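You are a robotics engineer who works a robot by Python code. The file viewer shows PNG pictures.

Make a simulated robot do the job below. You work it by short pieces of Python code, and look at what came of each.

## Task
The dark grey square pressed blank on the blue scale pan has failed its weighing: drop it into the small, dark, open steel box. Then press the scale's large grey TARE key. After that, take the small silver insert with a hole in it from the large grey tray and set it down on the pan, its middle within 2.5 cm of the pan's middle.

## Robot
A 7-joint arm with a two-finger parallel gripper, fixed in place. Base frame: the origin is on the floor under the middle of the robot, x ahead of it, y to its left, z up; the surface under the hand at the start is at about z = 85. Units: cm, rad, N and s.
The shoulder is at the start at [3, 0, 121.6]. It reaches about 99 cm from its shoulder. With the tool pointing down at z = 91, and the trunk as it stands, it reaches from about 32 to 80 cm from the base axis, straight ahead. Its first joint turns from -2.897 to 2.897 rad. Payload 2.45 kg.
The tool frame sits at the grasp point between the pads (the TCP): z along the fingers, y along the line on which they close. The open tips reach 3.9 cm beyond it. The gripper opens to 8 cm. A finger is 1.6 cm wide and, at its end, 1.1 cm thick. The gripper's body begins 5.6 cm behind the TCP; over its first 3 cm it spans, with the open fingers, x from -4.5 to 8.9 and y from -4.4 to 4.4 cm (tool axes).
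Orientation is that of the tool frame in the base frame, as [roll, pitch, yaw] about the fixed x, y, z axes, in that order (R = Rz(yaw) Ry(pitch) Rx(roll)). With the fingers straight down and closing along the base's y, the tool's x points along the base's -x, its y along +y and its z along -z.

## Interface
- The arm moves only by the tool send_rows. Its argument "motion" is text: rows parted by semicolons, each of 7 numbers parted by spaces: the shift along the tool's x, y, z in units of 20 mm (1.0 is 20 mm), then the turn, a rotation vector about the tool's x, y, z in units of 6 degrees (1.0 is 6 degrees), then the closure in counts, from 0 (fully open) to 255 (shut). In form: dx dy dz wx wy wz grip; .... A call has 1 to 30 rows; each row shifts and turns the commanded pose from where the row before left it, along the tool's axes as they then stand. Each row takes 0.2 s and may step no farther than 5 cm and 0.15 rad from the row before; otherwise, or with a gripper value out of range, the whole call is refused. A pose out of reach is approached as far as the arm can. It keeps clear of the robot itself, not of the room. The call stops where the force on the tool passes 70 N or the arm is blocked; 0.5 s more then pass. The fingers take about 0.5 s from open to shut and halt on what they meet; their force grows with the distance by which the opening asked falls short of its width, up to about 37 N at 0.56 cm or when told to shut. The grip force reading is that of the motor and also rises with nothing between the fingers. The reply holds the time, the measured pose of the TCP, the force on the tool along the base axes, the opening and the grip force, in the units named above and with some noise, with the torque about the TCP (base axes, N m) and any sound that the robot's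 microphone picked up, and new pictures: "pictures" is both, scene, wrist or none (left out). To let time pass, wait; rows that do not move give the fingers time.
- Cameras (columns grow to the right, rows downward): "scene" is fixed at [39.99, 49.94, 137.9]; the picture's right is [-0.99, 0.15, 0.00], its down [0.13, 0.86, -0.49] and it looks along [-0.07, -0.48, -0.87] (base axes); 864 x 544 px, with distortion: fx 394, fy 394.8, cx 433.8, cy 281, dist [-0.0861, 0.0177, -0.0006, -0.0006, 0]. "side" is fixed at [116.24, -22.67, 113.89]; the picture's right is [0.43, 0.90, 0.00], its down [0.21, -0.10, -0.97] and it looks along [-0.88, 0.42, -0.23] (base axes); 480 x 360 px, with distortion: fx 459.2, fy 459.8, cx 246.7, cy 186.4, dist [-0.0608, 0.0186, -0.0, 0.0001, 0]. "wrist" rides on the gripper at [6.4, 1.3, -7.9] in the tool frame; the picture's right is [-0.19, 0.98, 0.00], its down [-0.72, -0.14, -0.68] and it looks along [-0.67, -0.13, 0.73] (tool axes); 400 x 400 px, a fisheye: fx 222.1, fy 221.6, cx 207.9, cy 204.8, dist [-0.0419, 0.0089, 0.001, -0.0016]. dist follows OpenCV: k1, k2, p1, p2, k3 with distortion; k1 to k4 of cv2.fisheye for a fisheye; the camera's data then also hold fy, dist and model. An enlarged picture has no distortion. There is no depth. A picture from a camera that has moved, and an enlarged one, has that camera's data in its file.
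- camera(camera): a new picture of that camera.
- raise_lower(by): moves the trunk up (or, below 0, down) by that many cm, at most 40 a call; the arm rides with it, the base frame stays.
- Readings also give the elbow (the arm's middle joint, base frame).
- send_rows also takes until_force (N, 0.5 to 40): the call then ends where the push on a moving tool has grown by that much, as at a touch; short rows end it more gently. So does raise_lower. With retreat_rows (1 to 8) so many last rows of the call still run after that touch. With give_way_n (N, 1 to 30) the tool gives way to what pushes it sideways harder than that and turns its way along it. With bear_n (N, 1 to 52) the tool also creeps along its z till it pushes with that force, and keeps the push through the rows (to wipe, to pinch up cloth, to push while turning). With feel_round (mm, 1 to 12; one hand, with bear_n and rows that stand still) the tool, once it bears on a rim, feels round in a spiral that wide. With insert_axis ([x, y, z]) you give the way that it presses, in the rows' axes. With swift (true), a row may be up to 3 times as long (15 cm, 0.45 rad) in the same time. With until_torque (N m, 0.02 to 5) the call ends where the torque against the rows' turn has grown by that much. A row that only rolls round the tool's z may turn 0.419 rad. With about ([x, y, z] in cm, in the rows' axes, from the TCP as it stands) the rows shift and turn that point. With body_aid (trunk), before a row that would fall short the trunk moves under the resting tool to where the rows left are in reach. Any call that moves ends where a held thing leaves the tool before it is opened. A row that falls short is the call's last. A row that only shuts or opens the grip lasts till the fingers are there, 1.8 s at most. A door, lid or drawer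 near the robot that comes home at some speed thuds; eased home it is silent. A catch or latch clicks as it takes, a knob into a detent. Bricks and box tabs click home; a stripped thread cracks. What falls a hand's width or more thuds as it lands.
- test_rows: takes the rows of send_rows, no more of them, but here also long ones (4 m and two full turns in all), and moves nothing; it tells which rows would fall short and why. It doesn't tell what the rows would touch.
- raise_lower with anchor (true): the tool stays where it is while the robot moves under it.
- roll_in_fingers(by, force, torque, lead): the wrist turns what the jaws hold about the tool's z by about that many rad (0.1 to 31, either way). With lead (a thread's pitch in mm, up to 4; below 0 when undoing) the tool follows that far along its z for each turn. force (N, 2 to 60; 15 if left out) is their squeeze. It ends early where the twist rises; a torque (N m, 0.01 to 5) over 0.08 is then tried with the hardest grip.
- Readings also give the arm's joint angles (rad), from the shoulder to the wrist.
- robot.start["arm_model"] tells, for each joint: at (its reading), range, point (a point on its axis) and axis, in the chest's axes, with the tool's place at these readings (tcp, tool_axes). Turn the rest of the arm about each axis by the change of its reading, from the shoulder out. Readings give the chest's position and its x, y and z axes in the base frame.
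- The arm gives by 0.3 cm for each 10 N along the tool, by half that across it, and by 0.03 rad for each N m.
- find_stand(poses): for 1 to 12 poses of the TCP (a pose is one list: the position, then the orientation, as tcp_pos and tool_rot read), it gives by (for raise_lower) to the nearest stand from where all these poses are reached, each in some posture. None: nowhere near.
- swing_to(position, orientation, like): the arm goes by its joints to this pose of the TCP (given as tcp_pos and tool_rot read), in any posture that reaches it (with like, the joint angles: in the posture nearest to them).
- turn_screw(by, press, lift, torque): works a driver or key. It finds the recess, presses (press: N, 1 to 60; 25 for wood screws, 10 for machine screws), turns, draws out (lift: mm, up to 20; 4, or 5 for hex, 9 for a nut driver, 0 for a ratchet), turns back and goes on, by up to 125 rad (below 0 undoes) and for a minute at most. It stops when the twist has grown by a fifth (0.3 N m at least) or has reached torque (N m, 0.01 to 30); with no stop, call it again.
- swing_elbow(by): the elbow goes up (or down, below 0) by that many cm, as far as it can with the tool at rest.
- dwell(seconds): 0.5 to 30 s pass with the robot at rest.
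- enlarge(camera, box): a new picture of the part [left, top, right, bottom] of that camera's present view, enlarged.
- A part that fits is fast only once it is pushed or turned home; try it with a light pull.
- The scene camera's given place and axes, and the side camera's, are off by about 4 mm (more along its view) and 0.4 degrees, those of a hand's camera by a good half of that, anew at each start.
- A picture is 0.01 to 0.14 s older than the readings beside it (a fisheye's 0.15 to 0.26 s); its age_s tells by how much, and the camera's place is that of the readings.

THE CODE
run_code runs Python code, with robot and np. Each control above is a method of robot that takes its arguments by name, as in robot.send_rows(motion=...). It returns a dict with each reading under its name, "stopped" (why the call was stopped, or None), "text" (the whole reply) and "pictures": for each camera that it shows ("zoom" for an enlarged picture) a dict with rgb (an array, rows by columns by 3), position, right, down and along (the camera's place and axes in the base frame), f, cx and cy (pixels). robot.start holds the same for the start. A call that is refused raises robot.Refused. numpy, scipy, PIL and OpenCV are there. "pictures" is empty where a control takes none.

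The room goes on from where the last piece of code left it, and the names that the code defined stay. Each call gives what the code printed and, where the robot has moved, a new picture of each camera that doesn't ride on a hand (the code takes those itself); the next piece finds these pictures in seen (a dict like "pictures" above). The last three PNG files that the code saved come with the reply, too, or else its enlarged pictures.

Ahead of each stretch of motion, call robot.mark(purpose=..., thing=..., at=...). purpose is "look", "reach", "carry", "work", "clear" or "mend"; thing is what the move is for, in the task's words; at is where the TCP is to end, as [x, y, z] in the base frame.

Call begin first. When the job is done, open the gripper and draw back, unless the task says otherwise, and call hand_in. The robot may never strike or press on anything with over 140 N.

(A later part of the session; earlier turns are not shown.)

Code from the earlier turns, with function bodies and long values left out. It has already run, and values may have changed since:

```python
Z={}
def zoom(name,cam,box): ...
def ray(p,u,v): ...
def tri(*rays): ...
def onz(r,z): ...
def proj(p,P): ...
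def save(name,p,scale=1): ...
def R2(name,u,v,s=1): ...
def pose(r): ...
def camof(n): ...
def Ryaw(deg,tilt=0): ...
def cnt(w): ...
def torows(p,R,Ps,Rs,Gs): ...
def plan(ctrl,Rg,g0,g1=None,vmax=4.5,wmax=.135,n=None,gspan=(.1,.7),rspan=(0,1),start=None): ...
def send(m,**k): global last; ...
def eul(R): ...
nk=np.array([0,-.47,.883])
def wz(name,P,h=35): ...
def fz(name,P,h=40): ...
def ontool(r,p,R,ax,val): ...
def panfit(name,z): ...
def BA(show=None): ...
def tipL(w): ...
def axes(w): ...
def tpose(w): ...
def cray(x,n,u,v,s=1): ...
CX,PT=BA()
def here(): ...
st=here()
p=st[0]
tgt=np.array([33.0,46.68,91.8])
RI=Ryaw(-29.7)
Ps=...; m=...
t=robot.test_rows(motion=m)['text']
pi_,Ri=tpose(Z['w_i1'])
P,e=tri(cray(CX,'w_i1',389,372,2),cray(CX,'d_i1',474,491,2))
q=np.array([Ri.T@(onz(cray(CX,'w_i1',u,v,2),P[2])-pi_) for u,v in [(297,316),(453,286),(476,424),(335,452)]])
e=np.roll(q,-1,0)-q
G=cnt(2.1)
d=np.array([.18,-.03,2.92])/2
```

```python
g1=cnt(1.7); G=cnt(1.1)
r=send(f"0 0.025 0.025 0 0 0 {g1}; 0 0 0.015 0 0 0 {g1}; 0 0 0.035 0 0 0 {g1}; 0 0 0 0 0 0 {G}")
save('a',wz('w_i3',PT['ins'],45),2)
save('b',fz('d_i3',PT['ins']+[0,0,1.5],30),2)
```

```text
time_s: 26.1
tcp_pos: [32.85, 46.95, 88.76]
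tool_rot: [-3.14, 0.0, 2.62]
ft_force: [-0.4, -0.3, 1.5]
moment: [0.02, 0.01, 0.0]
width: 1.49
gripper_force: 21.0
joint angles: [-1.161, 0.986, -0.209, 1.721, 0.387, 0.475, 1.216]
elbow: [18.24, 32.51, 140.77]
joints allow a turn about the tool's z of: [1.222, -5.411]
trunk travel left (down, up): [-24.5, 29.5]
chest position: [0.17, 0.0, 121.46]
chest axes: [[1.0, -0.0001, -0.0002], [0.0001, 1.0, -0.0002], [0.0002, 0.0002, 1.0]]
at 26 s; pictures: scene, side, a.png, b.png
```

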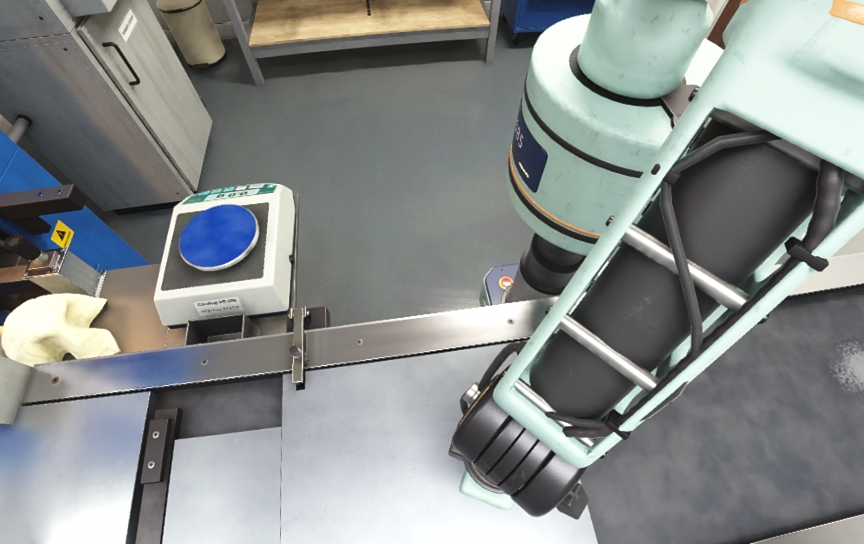

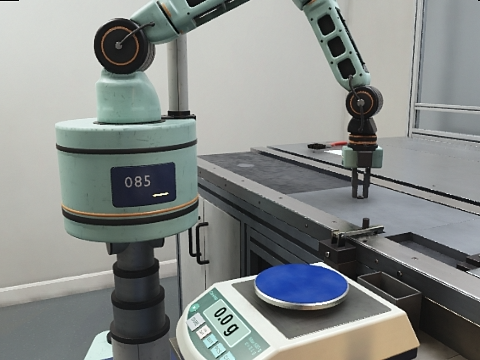

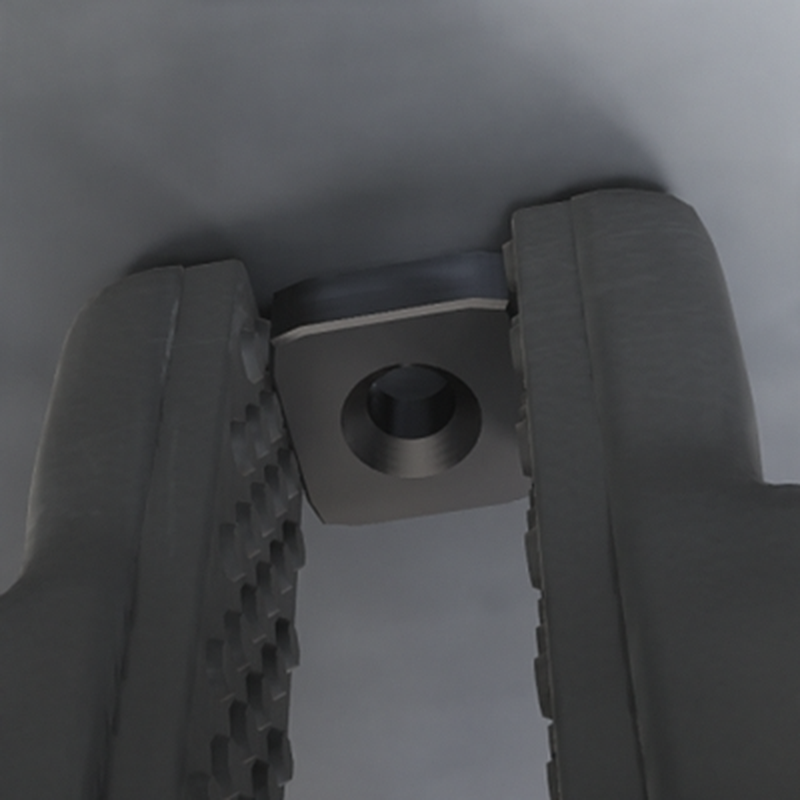

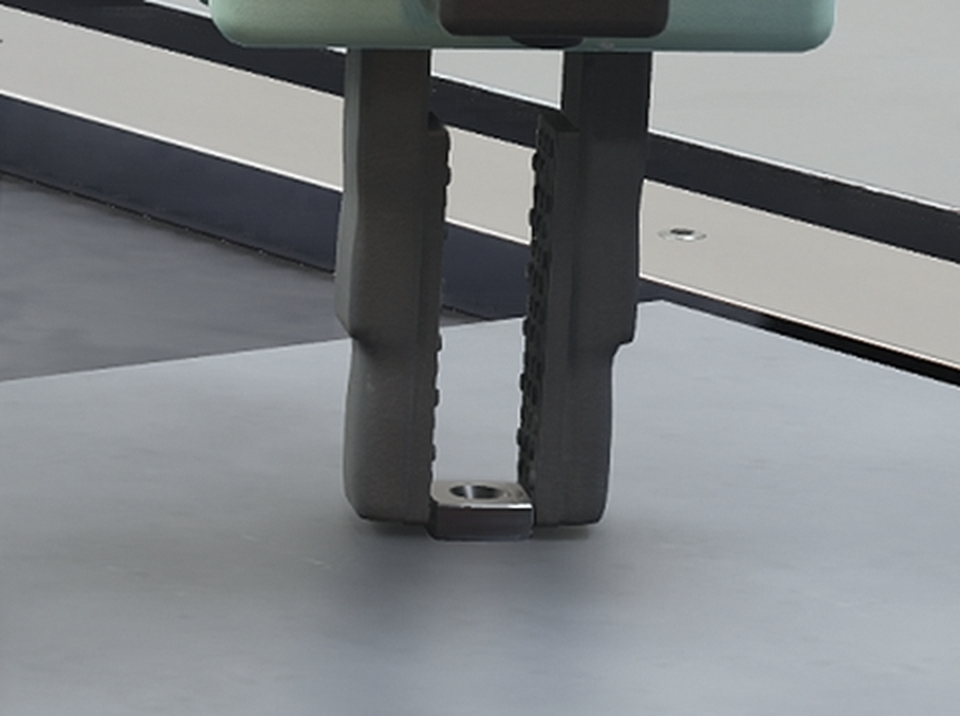

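```python
st=here(); p=st[0]
tgt=np.array([67.92,8.47,90.5])
m,Ps=plan([p+[0,0,6],p+[3,-3,11],[50,26,100],tgt+[-2,2,9],tgt+[0,0,4],tgt],RI,G,vmax=4.0,start=st)
print(Ps); t=robot.test_rows(motion=m)['text'];print(t)
assert 'every row is in reach' in t
robot.mark(purpose="carry",thing="small silver insert, onto the middle of the scale pan",at=[67.92,8.47,89.8])
r=send(m)
save('a',wz('w_p1',[67.9,8.5,88],90),2)
save('b',fz('d_p1',[67.92,8.47,88.6],36),2)
save('c',fz('s_p1',[67.92,8.47,88.2],55))
```

```text
[[32.821 46.883 88.796]
 [32.836 46.867 89.432]
 [33.052 46.634 91.058]
 [33.949 45.625 93.216]
 [35.709 43.608 95.091]
 [38.012 40.963 96.429]
 [40.548 38.064 97.331]
 [43.146 35.115 97.918]
 [45.774 32.158 98.282]
 [48.423 29.203 98.469]
 [51.089 26.258 98.503]
 [53.77  23.327 98.386]
 [56.46  20.416 98.11 ]
 [59.155 17.535 97.644]
 [61.83  14.713 96.927]
 [64.319 12.125 95.882]
 [66.349 10.048 94.432]
 [67.566  8.823 92.618]
 [67.899  8.49  91.085]
 [67.92   8.47  90.5  ]]
every row is in reach
time_s: 30.5
tcp_pos: [68.1, 8.52, 90.27]
tool_rot: [3.136, -0.004, 2.624]
ft_force: [0.4, -0.2, 0.1]
moment: [-0.01, 0.02, 0.0]
width: 1.49
gripper_force: 21.1
joint angles: [-0.262, 1.119, -0.225, 1.319, 0.314, 0.737, 0.447]
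elbow: [39.75, 8.85, 135.44]
joints allow a turn about the tool's z of: [2.967, -4.189]
trunk travel left (down, up): [-24.5, 29.5]
chest position: [0.06, -0.04, 121.49]
chest axes: [[1.0, -0.0001, -0.0004], [0.0001, 1.0, -0.0001], [0.0004, 0.0001, 1.0]]
at 30 s; pictures: scene, side, a.png, b.png, c.png
```

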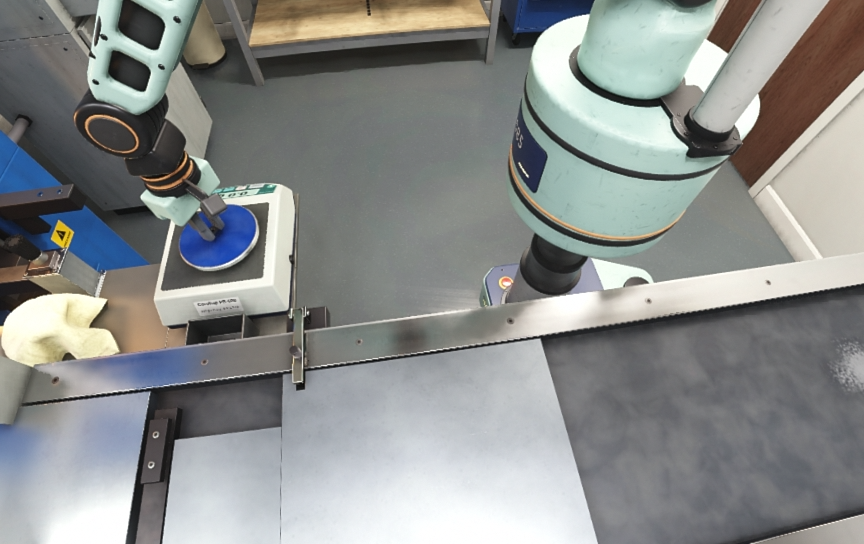

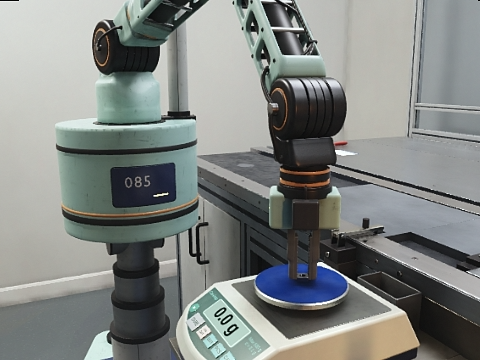

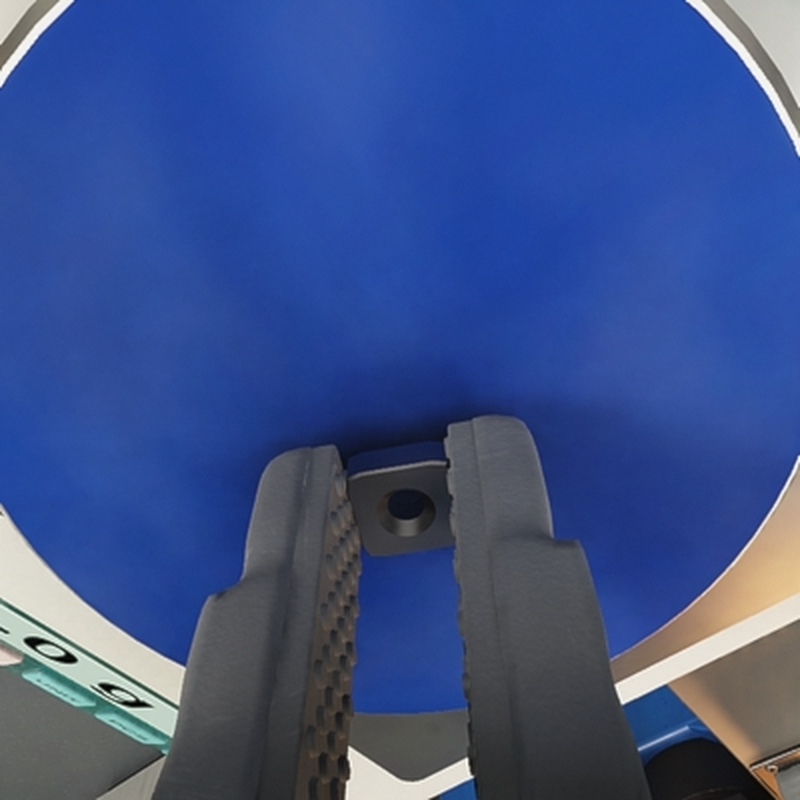

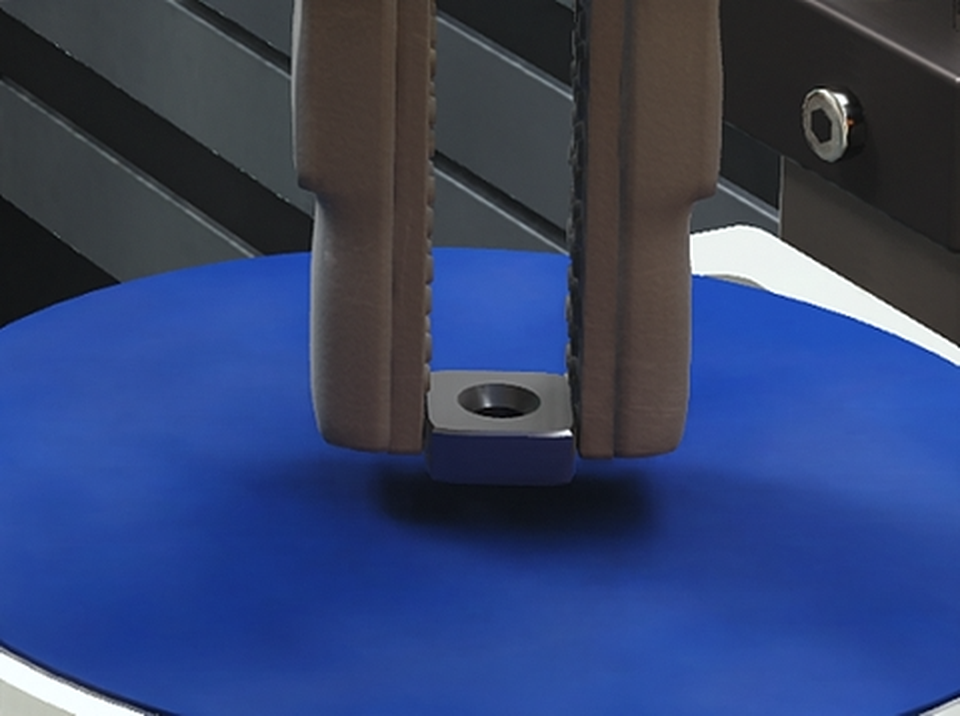

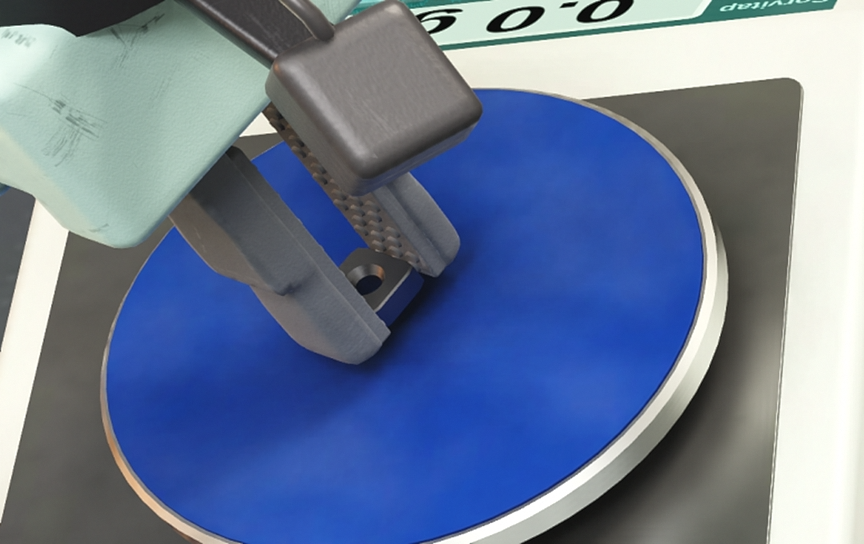

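```python
P,e=tri(cray(CX,'d_p1',499,401,2),cray(CX,'s_p1',365,279)); print(P,e)
B,e=tri(cray(CX,'s_blank',339,383),cray(CX,'d_blank',481,334,2)); print(B,e)
def drop(n,top,bot,z):
    c=onz(cray(CX,n,*top,2),z); o,d=cray(CX,n,*bot,2); t=np.linalg.norm((c-o)[:2])/np.linalg.norm(d[:2]); return (o+t*d)[2]
print('pan',drop('d_blank',(500,377),(500,435),B[2]),'insert bottom',drop('d_p1',(500,432),(500,486),P[2]))
```

```text
[68.297  8.379 88.784] [0.01144554536672442, 0.011445545366709551]
[67.103  7.847 88.448] [0.0006746445559033361, 0.0006746445559077095]
pan 87.75206784297953 insert bottom 88.20709103709123
at 30 s; pictures: none, as the robot has not moved
```

```python
rows=[(.12,-.03,.13),(.12,-.03,.12),(.05,-.01,.09),(0,0,.06),(0,0,.04),(0,0,.03)]
r=send('; '.join('%.4f %.4f %.4f 0 0 0 %d'%(*(np.array(d)/2),G) for d in rows),until_force=2.5)
save('a',zoom('d_disp','side',[170,240,350,360]),2)
save('b',fz('d_p2',[67.92,8.47,88.6],36),2)
save('c',fz('s_p2',[67.92,8.47,88.2],55))
```

```text
time_s: 31.9
tcp_pos: [67.77, 8.6, 89.81]
tool_rot: [3.136, -0.004, 2.624]
ft_force: [0.1, -0.3, 0.1]
moment: [-0.03, 0.0, -0.03]
width: 1.49
gripper_force: 21.2
joint angles: [-0.264, 1.119, -0.223, 1.333, 0.316, 0.724, 0.442]
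elbow: [40.07, 9.11, 135.71]
joints allow a turn about the tool's z of: [2.967, -4.189]
trunk travel left (down, up): [-24.5, 29.5]
chest position: [0.07, -0.05, 121.5]
chest axes: [[1.0, -0.0001, -0.0004], [0.0001, 1.0, 0.0], [0.0004, 0.0, 1.0]]
at 32 s; pictures: scene, side, a.png, b.png, c.png
```

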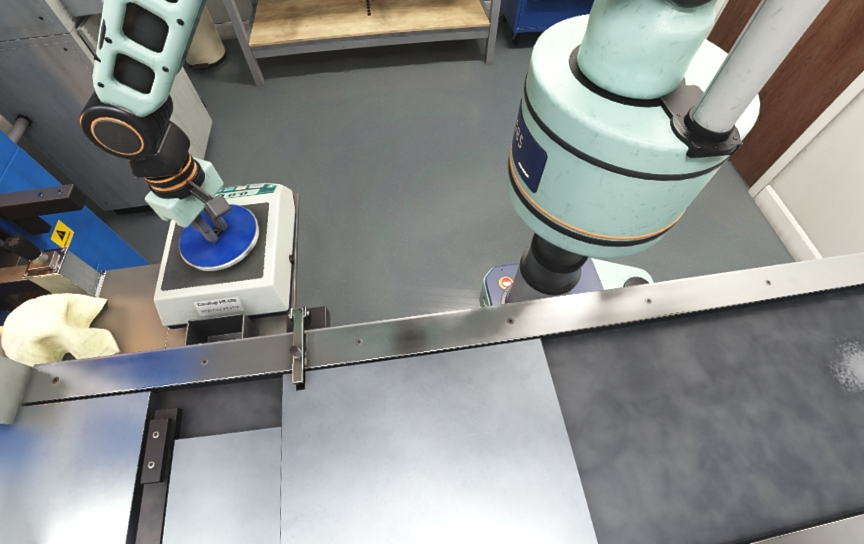

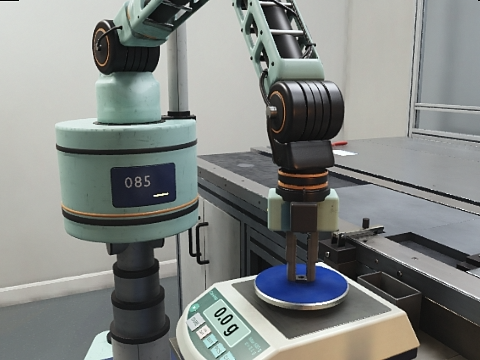

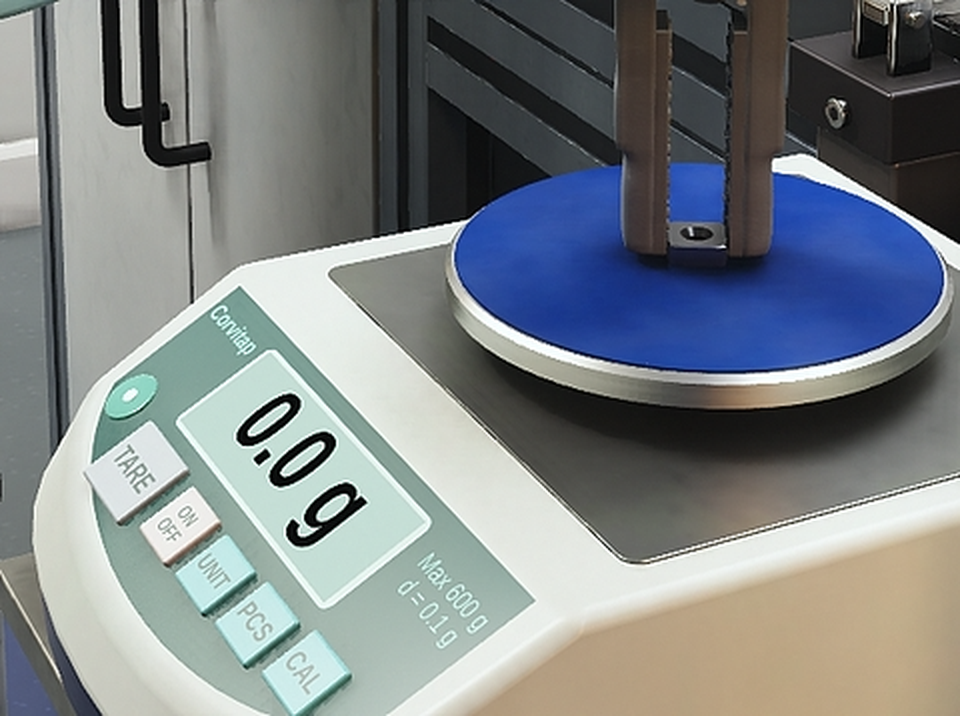

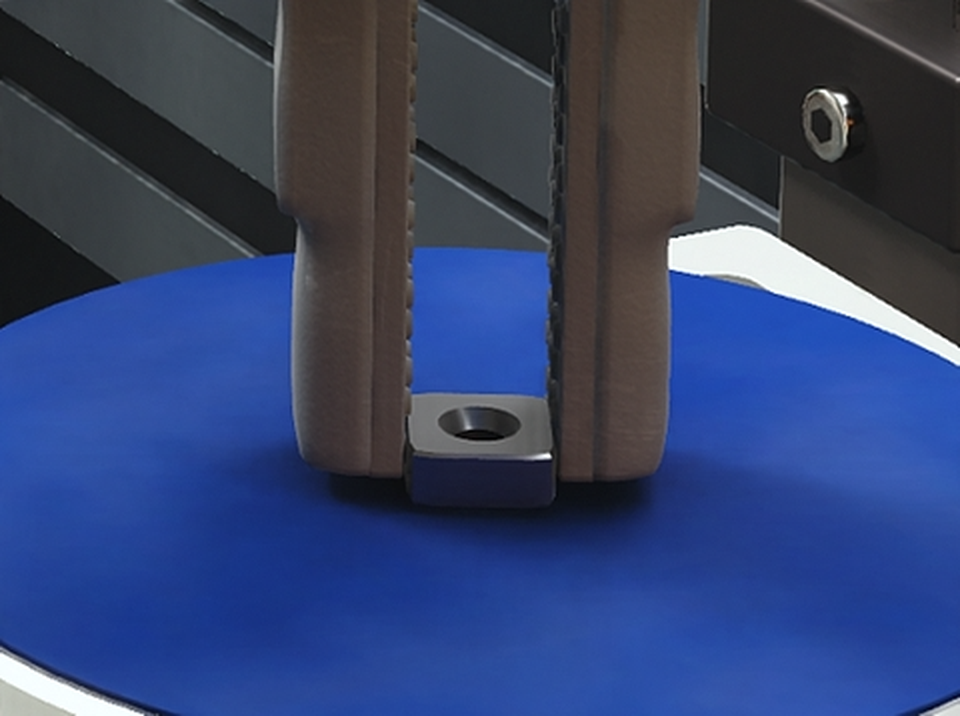

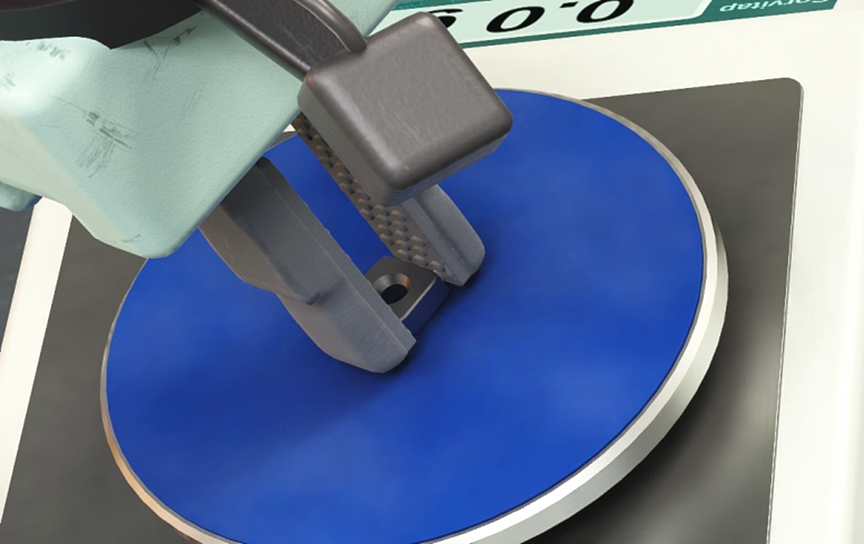

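```python
P2,e=tri(cray(CX,'d_p2',479,423,2),cray(CX,'s_p2',391,288)); print(P2,e)
gap=drop('d_p2',(480,455),(480,507),P2[2])-87.752; print(gap)
dz=float(np.clip(gap+.02,.04,.12))
r=send(f"0 0 {dz/4:.4f} 0 0 0 {G}; 0 0 {dz/4:.4f} 0 0 0 {G}",until_force=2.5)
save('a',zoom('d_disp','side',[170,240,350,360]),2)
save('b',fz('d_p3',[67.92,8.47,88.6],36),2)
```

```text
[67.946  8.376 88.405] [0.008478839774528806, 0.008478839774547687]
0.09295218400120575
time_s: 32.6
tcp_pos: [67.67, 8.65, 89.71]
tool_rot: [3.136, -0.007, 2.622]
ft_force: [-0.3, 0.1, -0.2]
moment: [0.0, -0.04, -0.01]
width: 1.49
gripper_force: 21.2
joint angles: [-0.264, 1.119, -0.222, 1.335, 0.318, 0.721, 0.442]
elbow: [40.07, 9.11, 135.71]
joints allow a turn about the tool's z of: [2.967, -4.189]
trunk travel left (down, up): [-24.5, 29.5]
chest position: [0.06, -0.04, 121.5]
chest axes: [[1.0, -0.0001, -0.0004], [0.0001, 1.0, -0.0001], [0.0004, 0.0001, 1.0]]
at 33 s; pictures: scene, side, a.png, b.png
```

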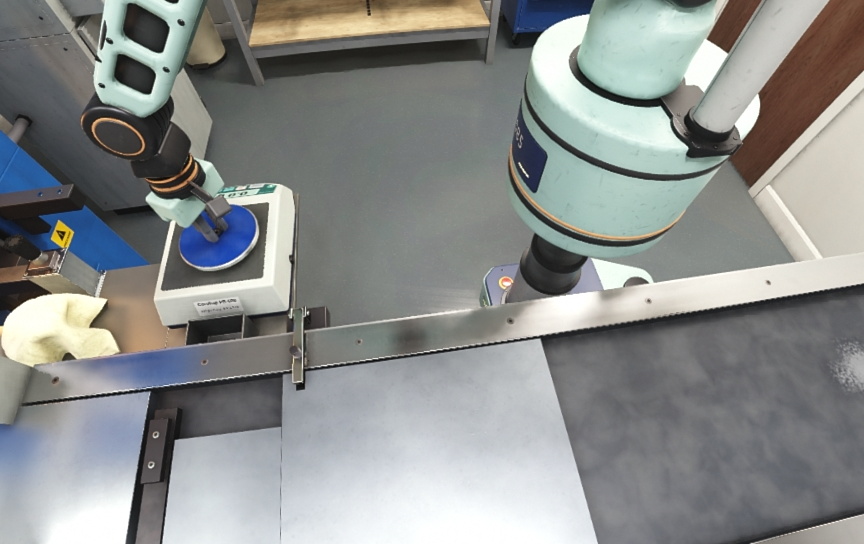

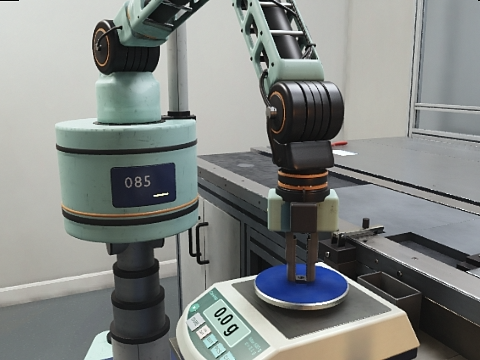

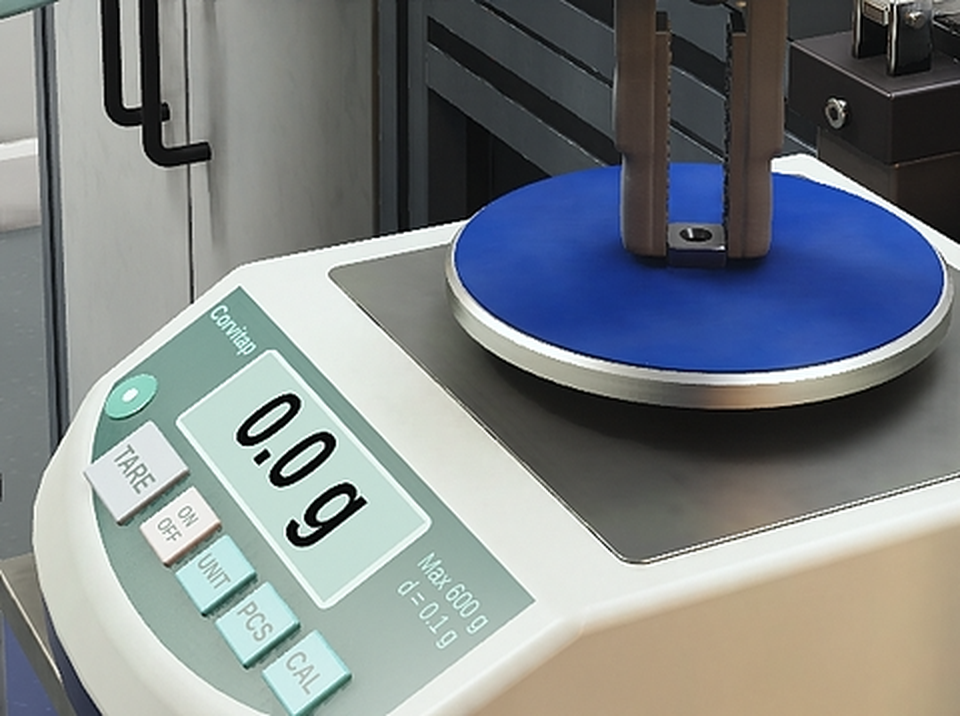

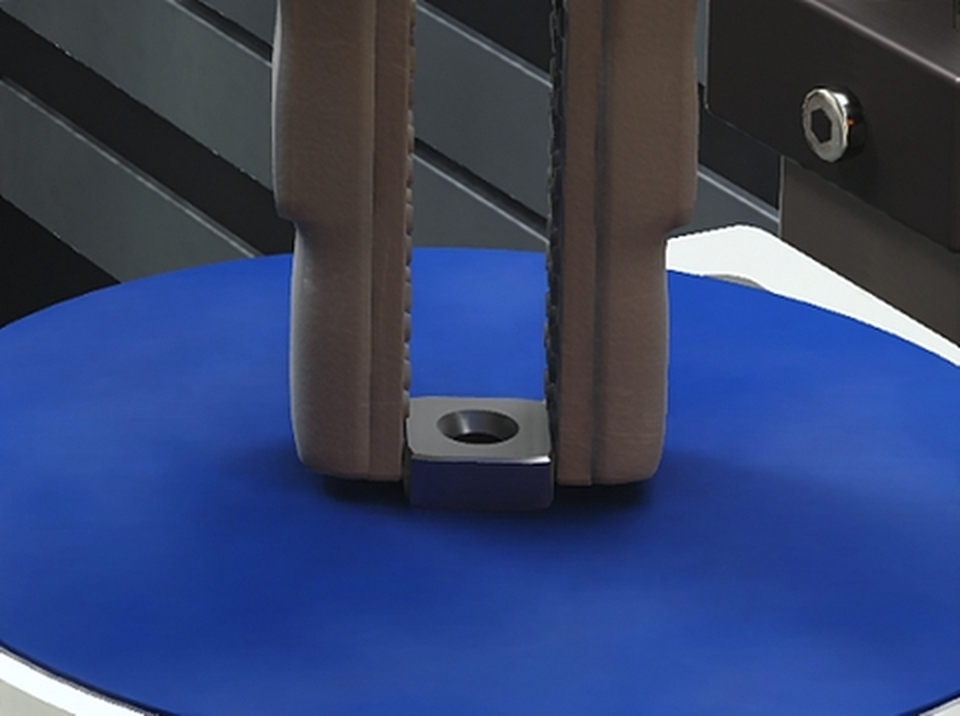

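```python
st=here(); p=st[0]; tgt=p+[-3,0,14]
g=cnt(1.95)
m,Ps=plan([p+[0,0,5],p+[0,0,10],tgt],st[1],g,0,vmax=2.8,gspan=(.4,.85),start=st)
print(Ps,m)
robot.mark(purpose="clear",thing="small silver insert on the scale pan",at=[float(v) for v in tgt])
r=send(f"0 0 0 0 0 0 {g}; "+m)
save('a',zoom('d_end','side',[170,240,350,360]),2)
save('b',zoom('s_end','scene',[140,170,320,350]))
save('c',wz('w_end',[67.9,8.5,88],70),2)
```

```text
[[ 67.617   8.56   89.738]
 [ 67.616   8.56   90.733]
 [ 67.584   8.56   93.08 ]
 [ 67.42    8.56   95.725]
 [ 67.01    8.56   98.343]
 [ 66.231   8.56  100.874]
 [ 65.165   8.56  102.945]
 [ 64.617   8.56  103.738]] 0.0032 0.0027 -0.4976 0.0000 -0.0000 -0.0000 193; 0.0208 -0.0012 -1.1732 0.0000 0.0000 0.0000 193; 0.0785 -0.0328 -1.3226 0.0000 0.0000 0.0000 181; 0.1855 -0.0940 -1.3085 0.0000 0.0000 0.0000 119; 0.3455 -0.1859 -1.2645 0.0000 0.0000 0.0000 58; 0.4683 -0.2581 -1.0346 0.0000 0.0000 0.0000 0; 0.2402 -0.1336 -0.3959 0.0000 0.0000 0.0000 0
time_s: 35.1
tcp_pos: [64.5, 8.53, 103.54]
tool_rot: [3.132, -0.002, 2.623]
ft_force: [0.4, -0.5, 0.3]
moment: [0.04, 0.01, 0.01]
width: 8.02
gripper_force: 0.0
joint angles: [-0.309, 0.824, -0.262, 1.517, 0.271, 0.833, 0.464]
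elbow: [34.14, 8.92, 146.5]
joints allow a turn about the tool's z of: [2.967, -4.363]
trunk travel left (down, up): [-24.5, 29.5]
chest position: [0.05, -0.05, 121.49]
chest axes: [[1.0, -0.0001, -0.0003], [0.0001, 1.0, 0.0], [0.0003, 0.0, 1.0]]
at 35 s; pictures: scene, side, a.png, b.png, c.png
```

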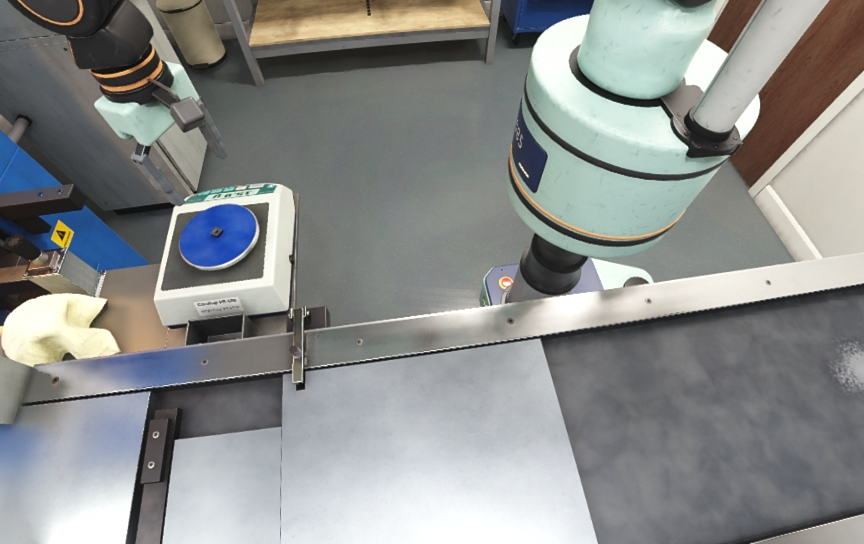

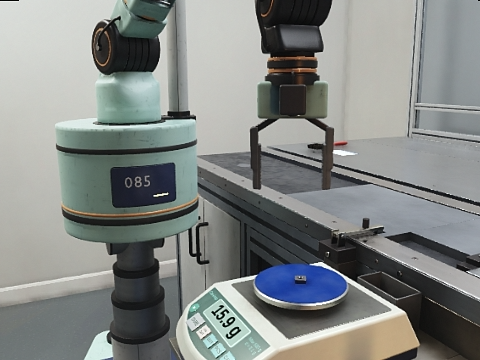

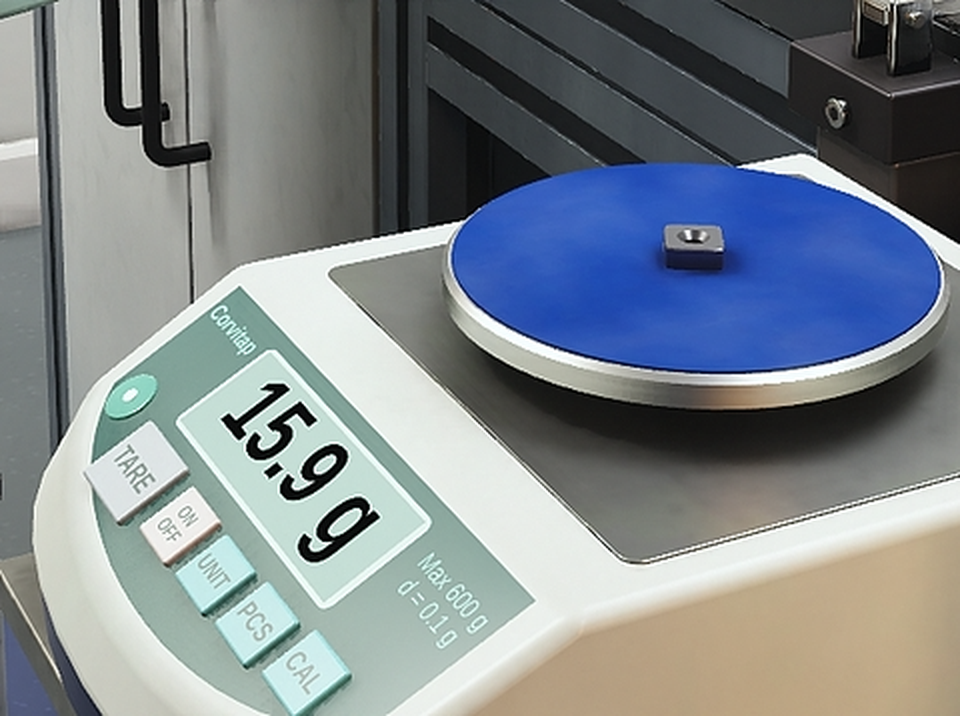

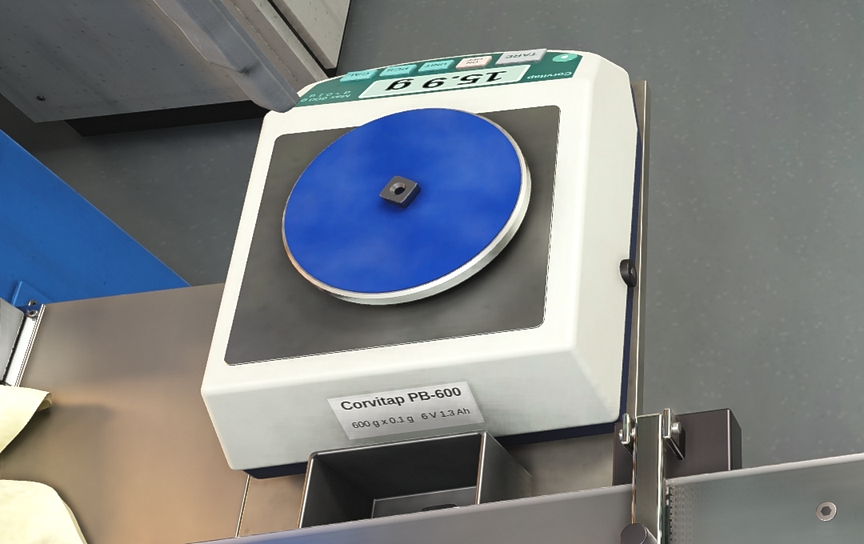

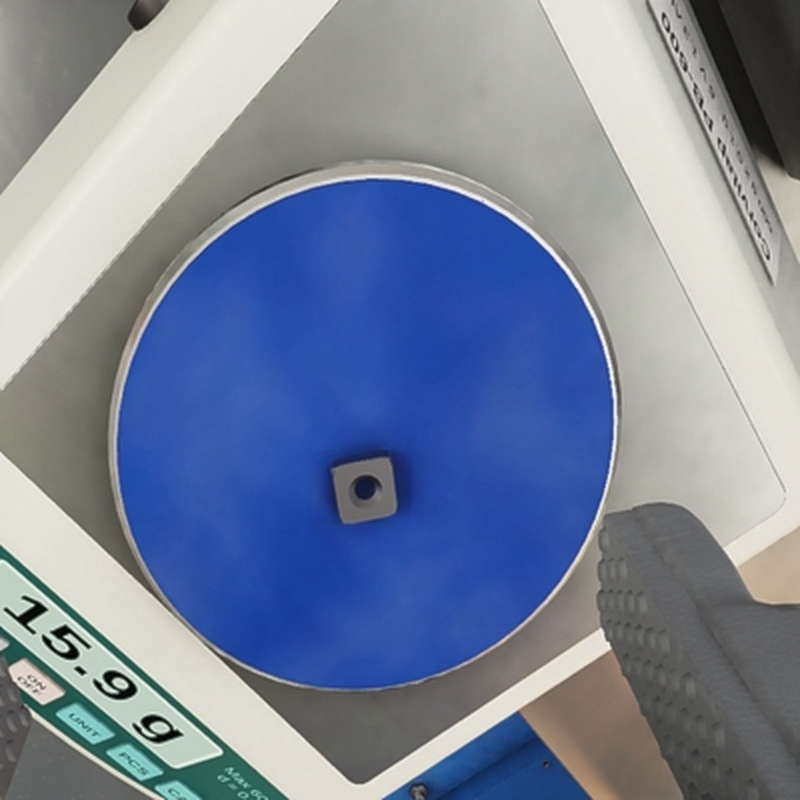

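```python
P,e=tri(cray(CX,'d_end',693,236,2),cray(CX,'s_end',399,188),cray(CX,'w_end',365,491,2)); print(P,e)
for n in ('s_scale','s_end','d_scale','d_end','w_end'):
    c=panfit(n,87.75); print(n,c,np.linalg.norm(c[:2]-P[:2]))
```

```text
[67.845  8.258 88.31 ] [0.07885645584185001, 0.04431341810808518, 0.11860186093695368]
s_scale [67.905  8.445  6.083] 0.197144451742216
s_end [67.894  8.363  6.084] 0.11671342917489781
d_scale [67.902  8.39   6.078] 0.1445640454090287
d_end [67.894  8.319  6.082] 0.07897935702811652
w_end [67.685  8.207  6.087] 0.16730282544837508
at 35 s; pictures: none, as the robot has not moved
```

Request:
hand_in()

```text
Handed in.
```

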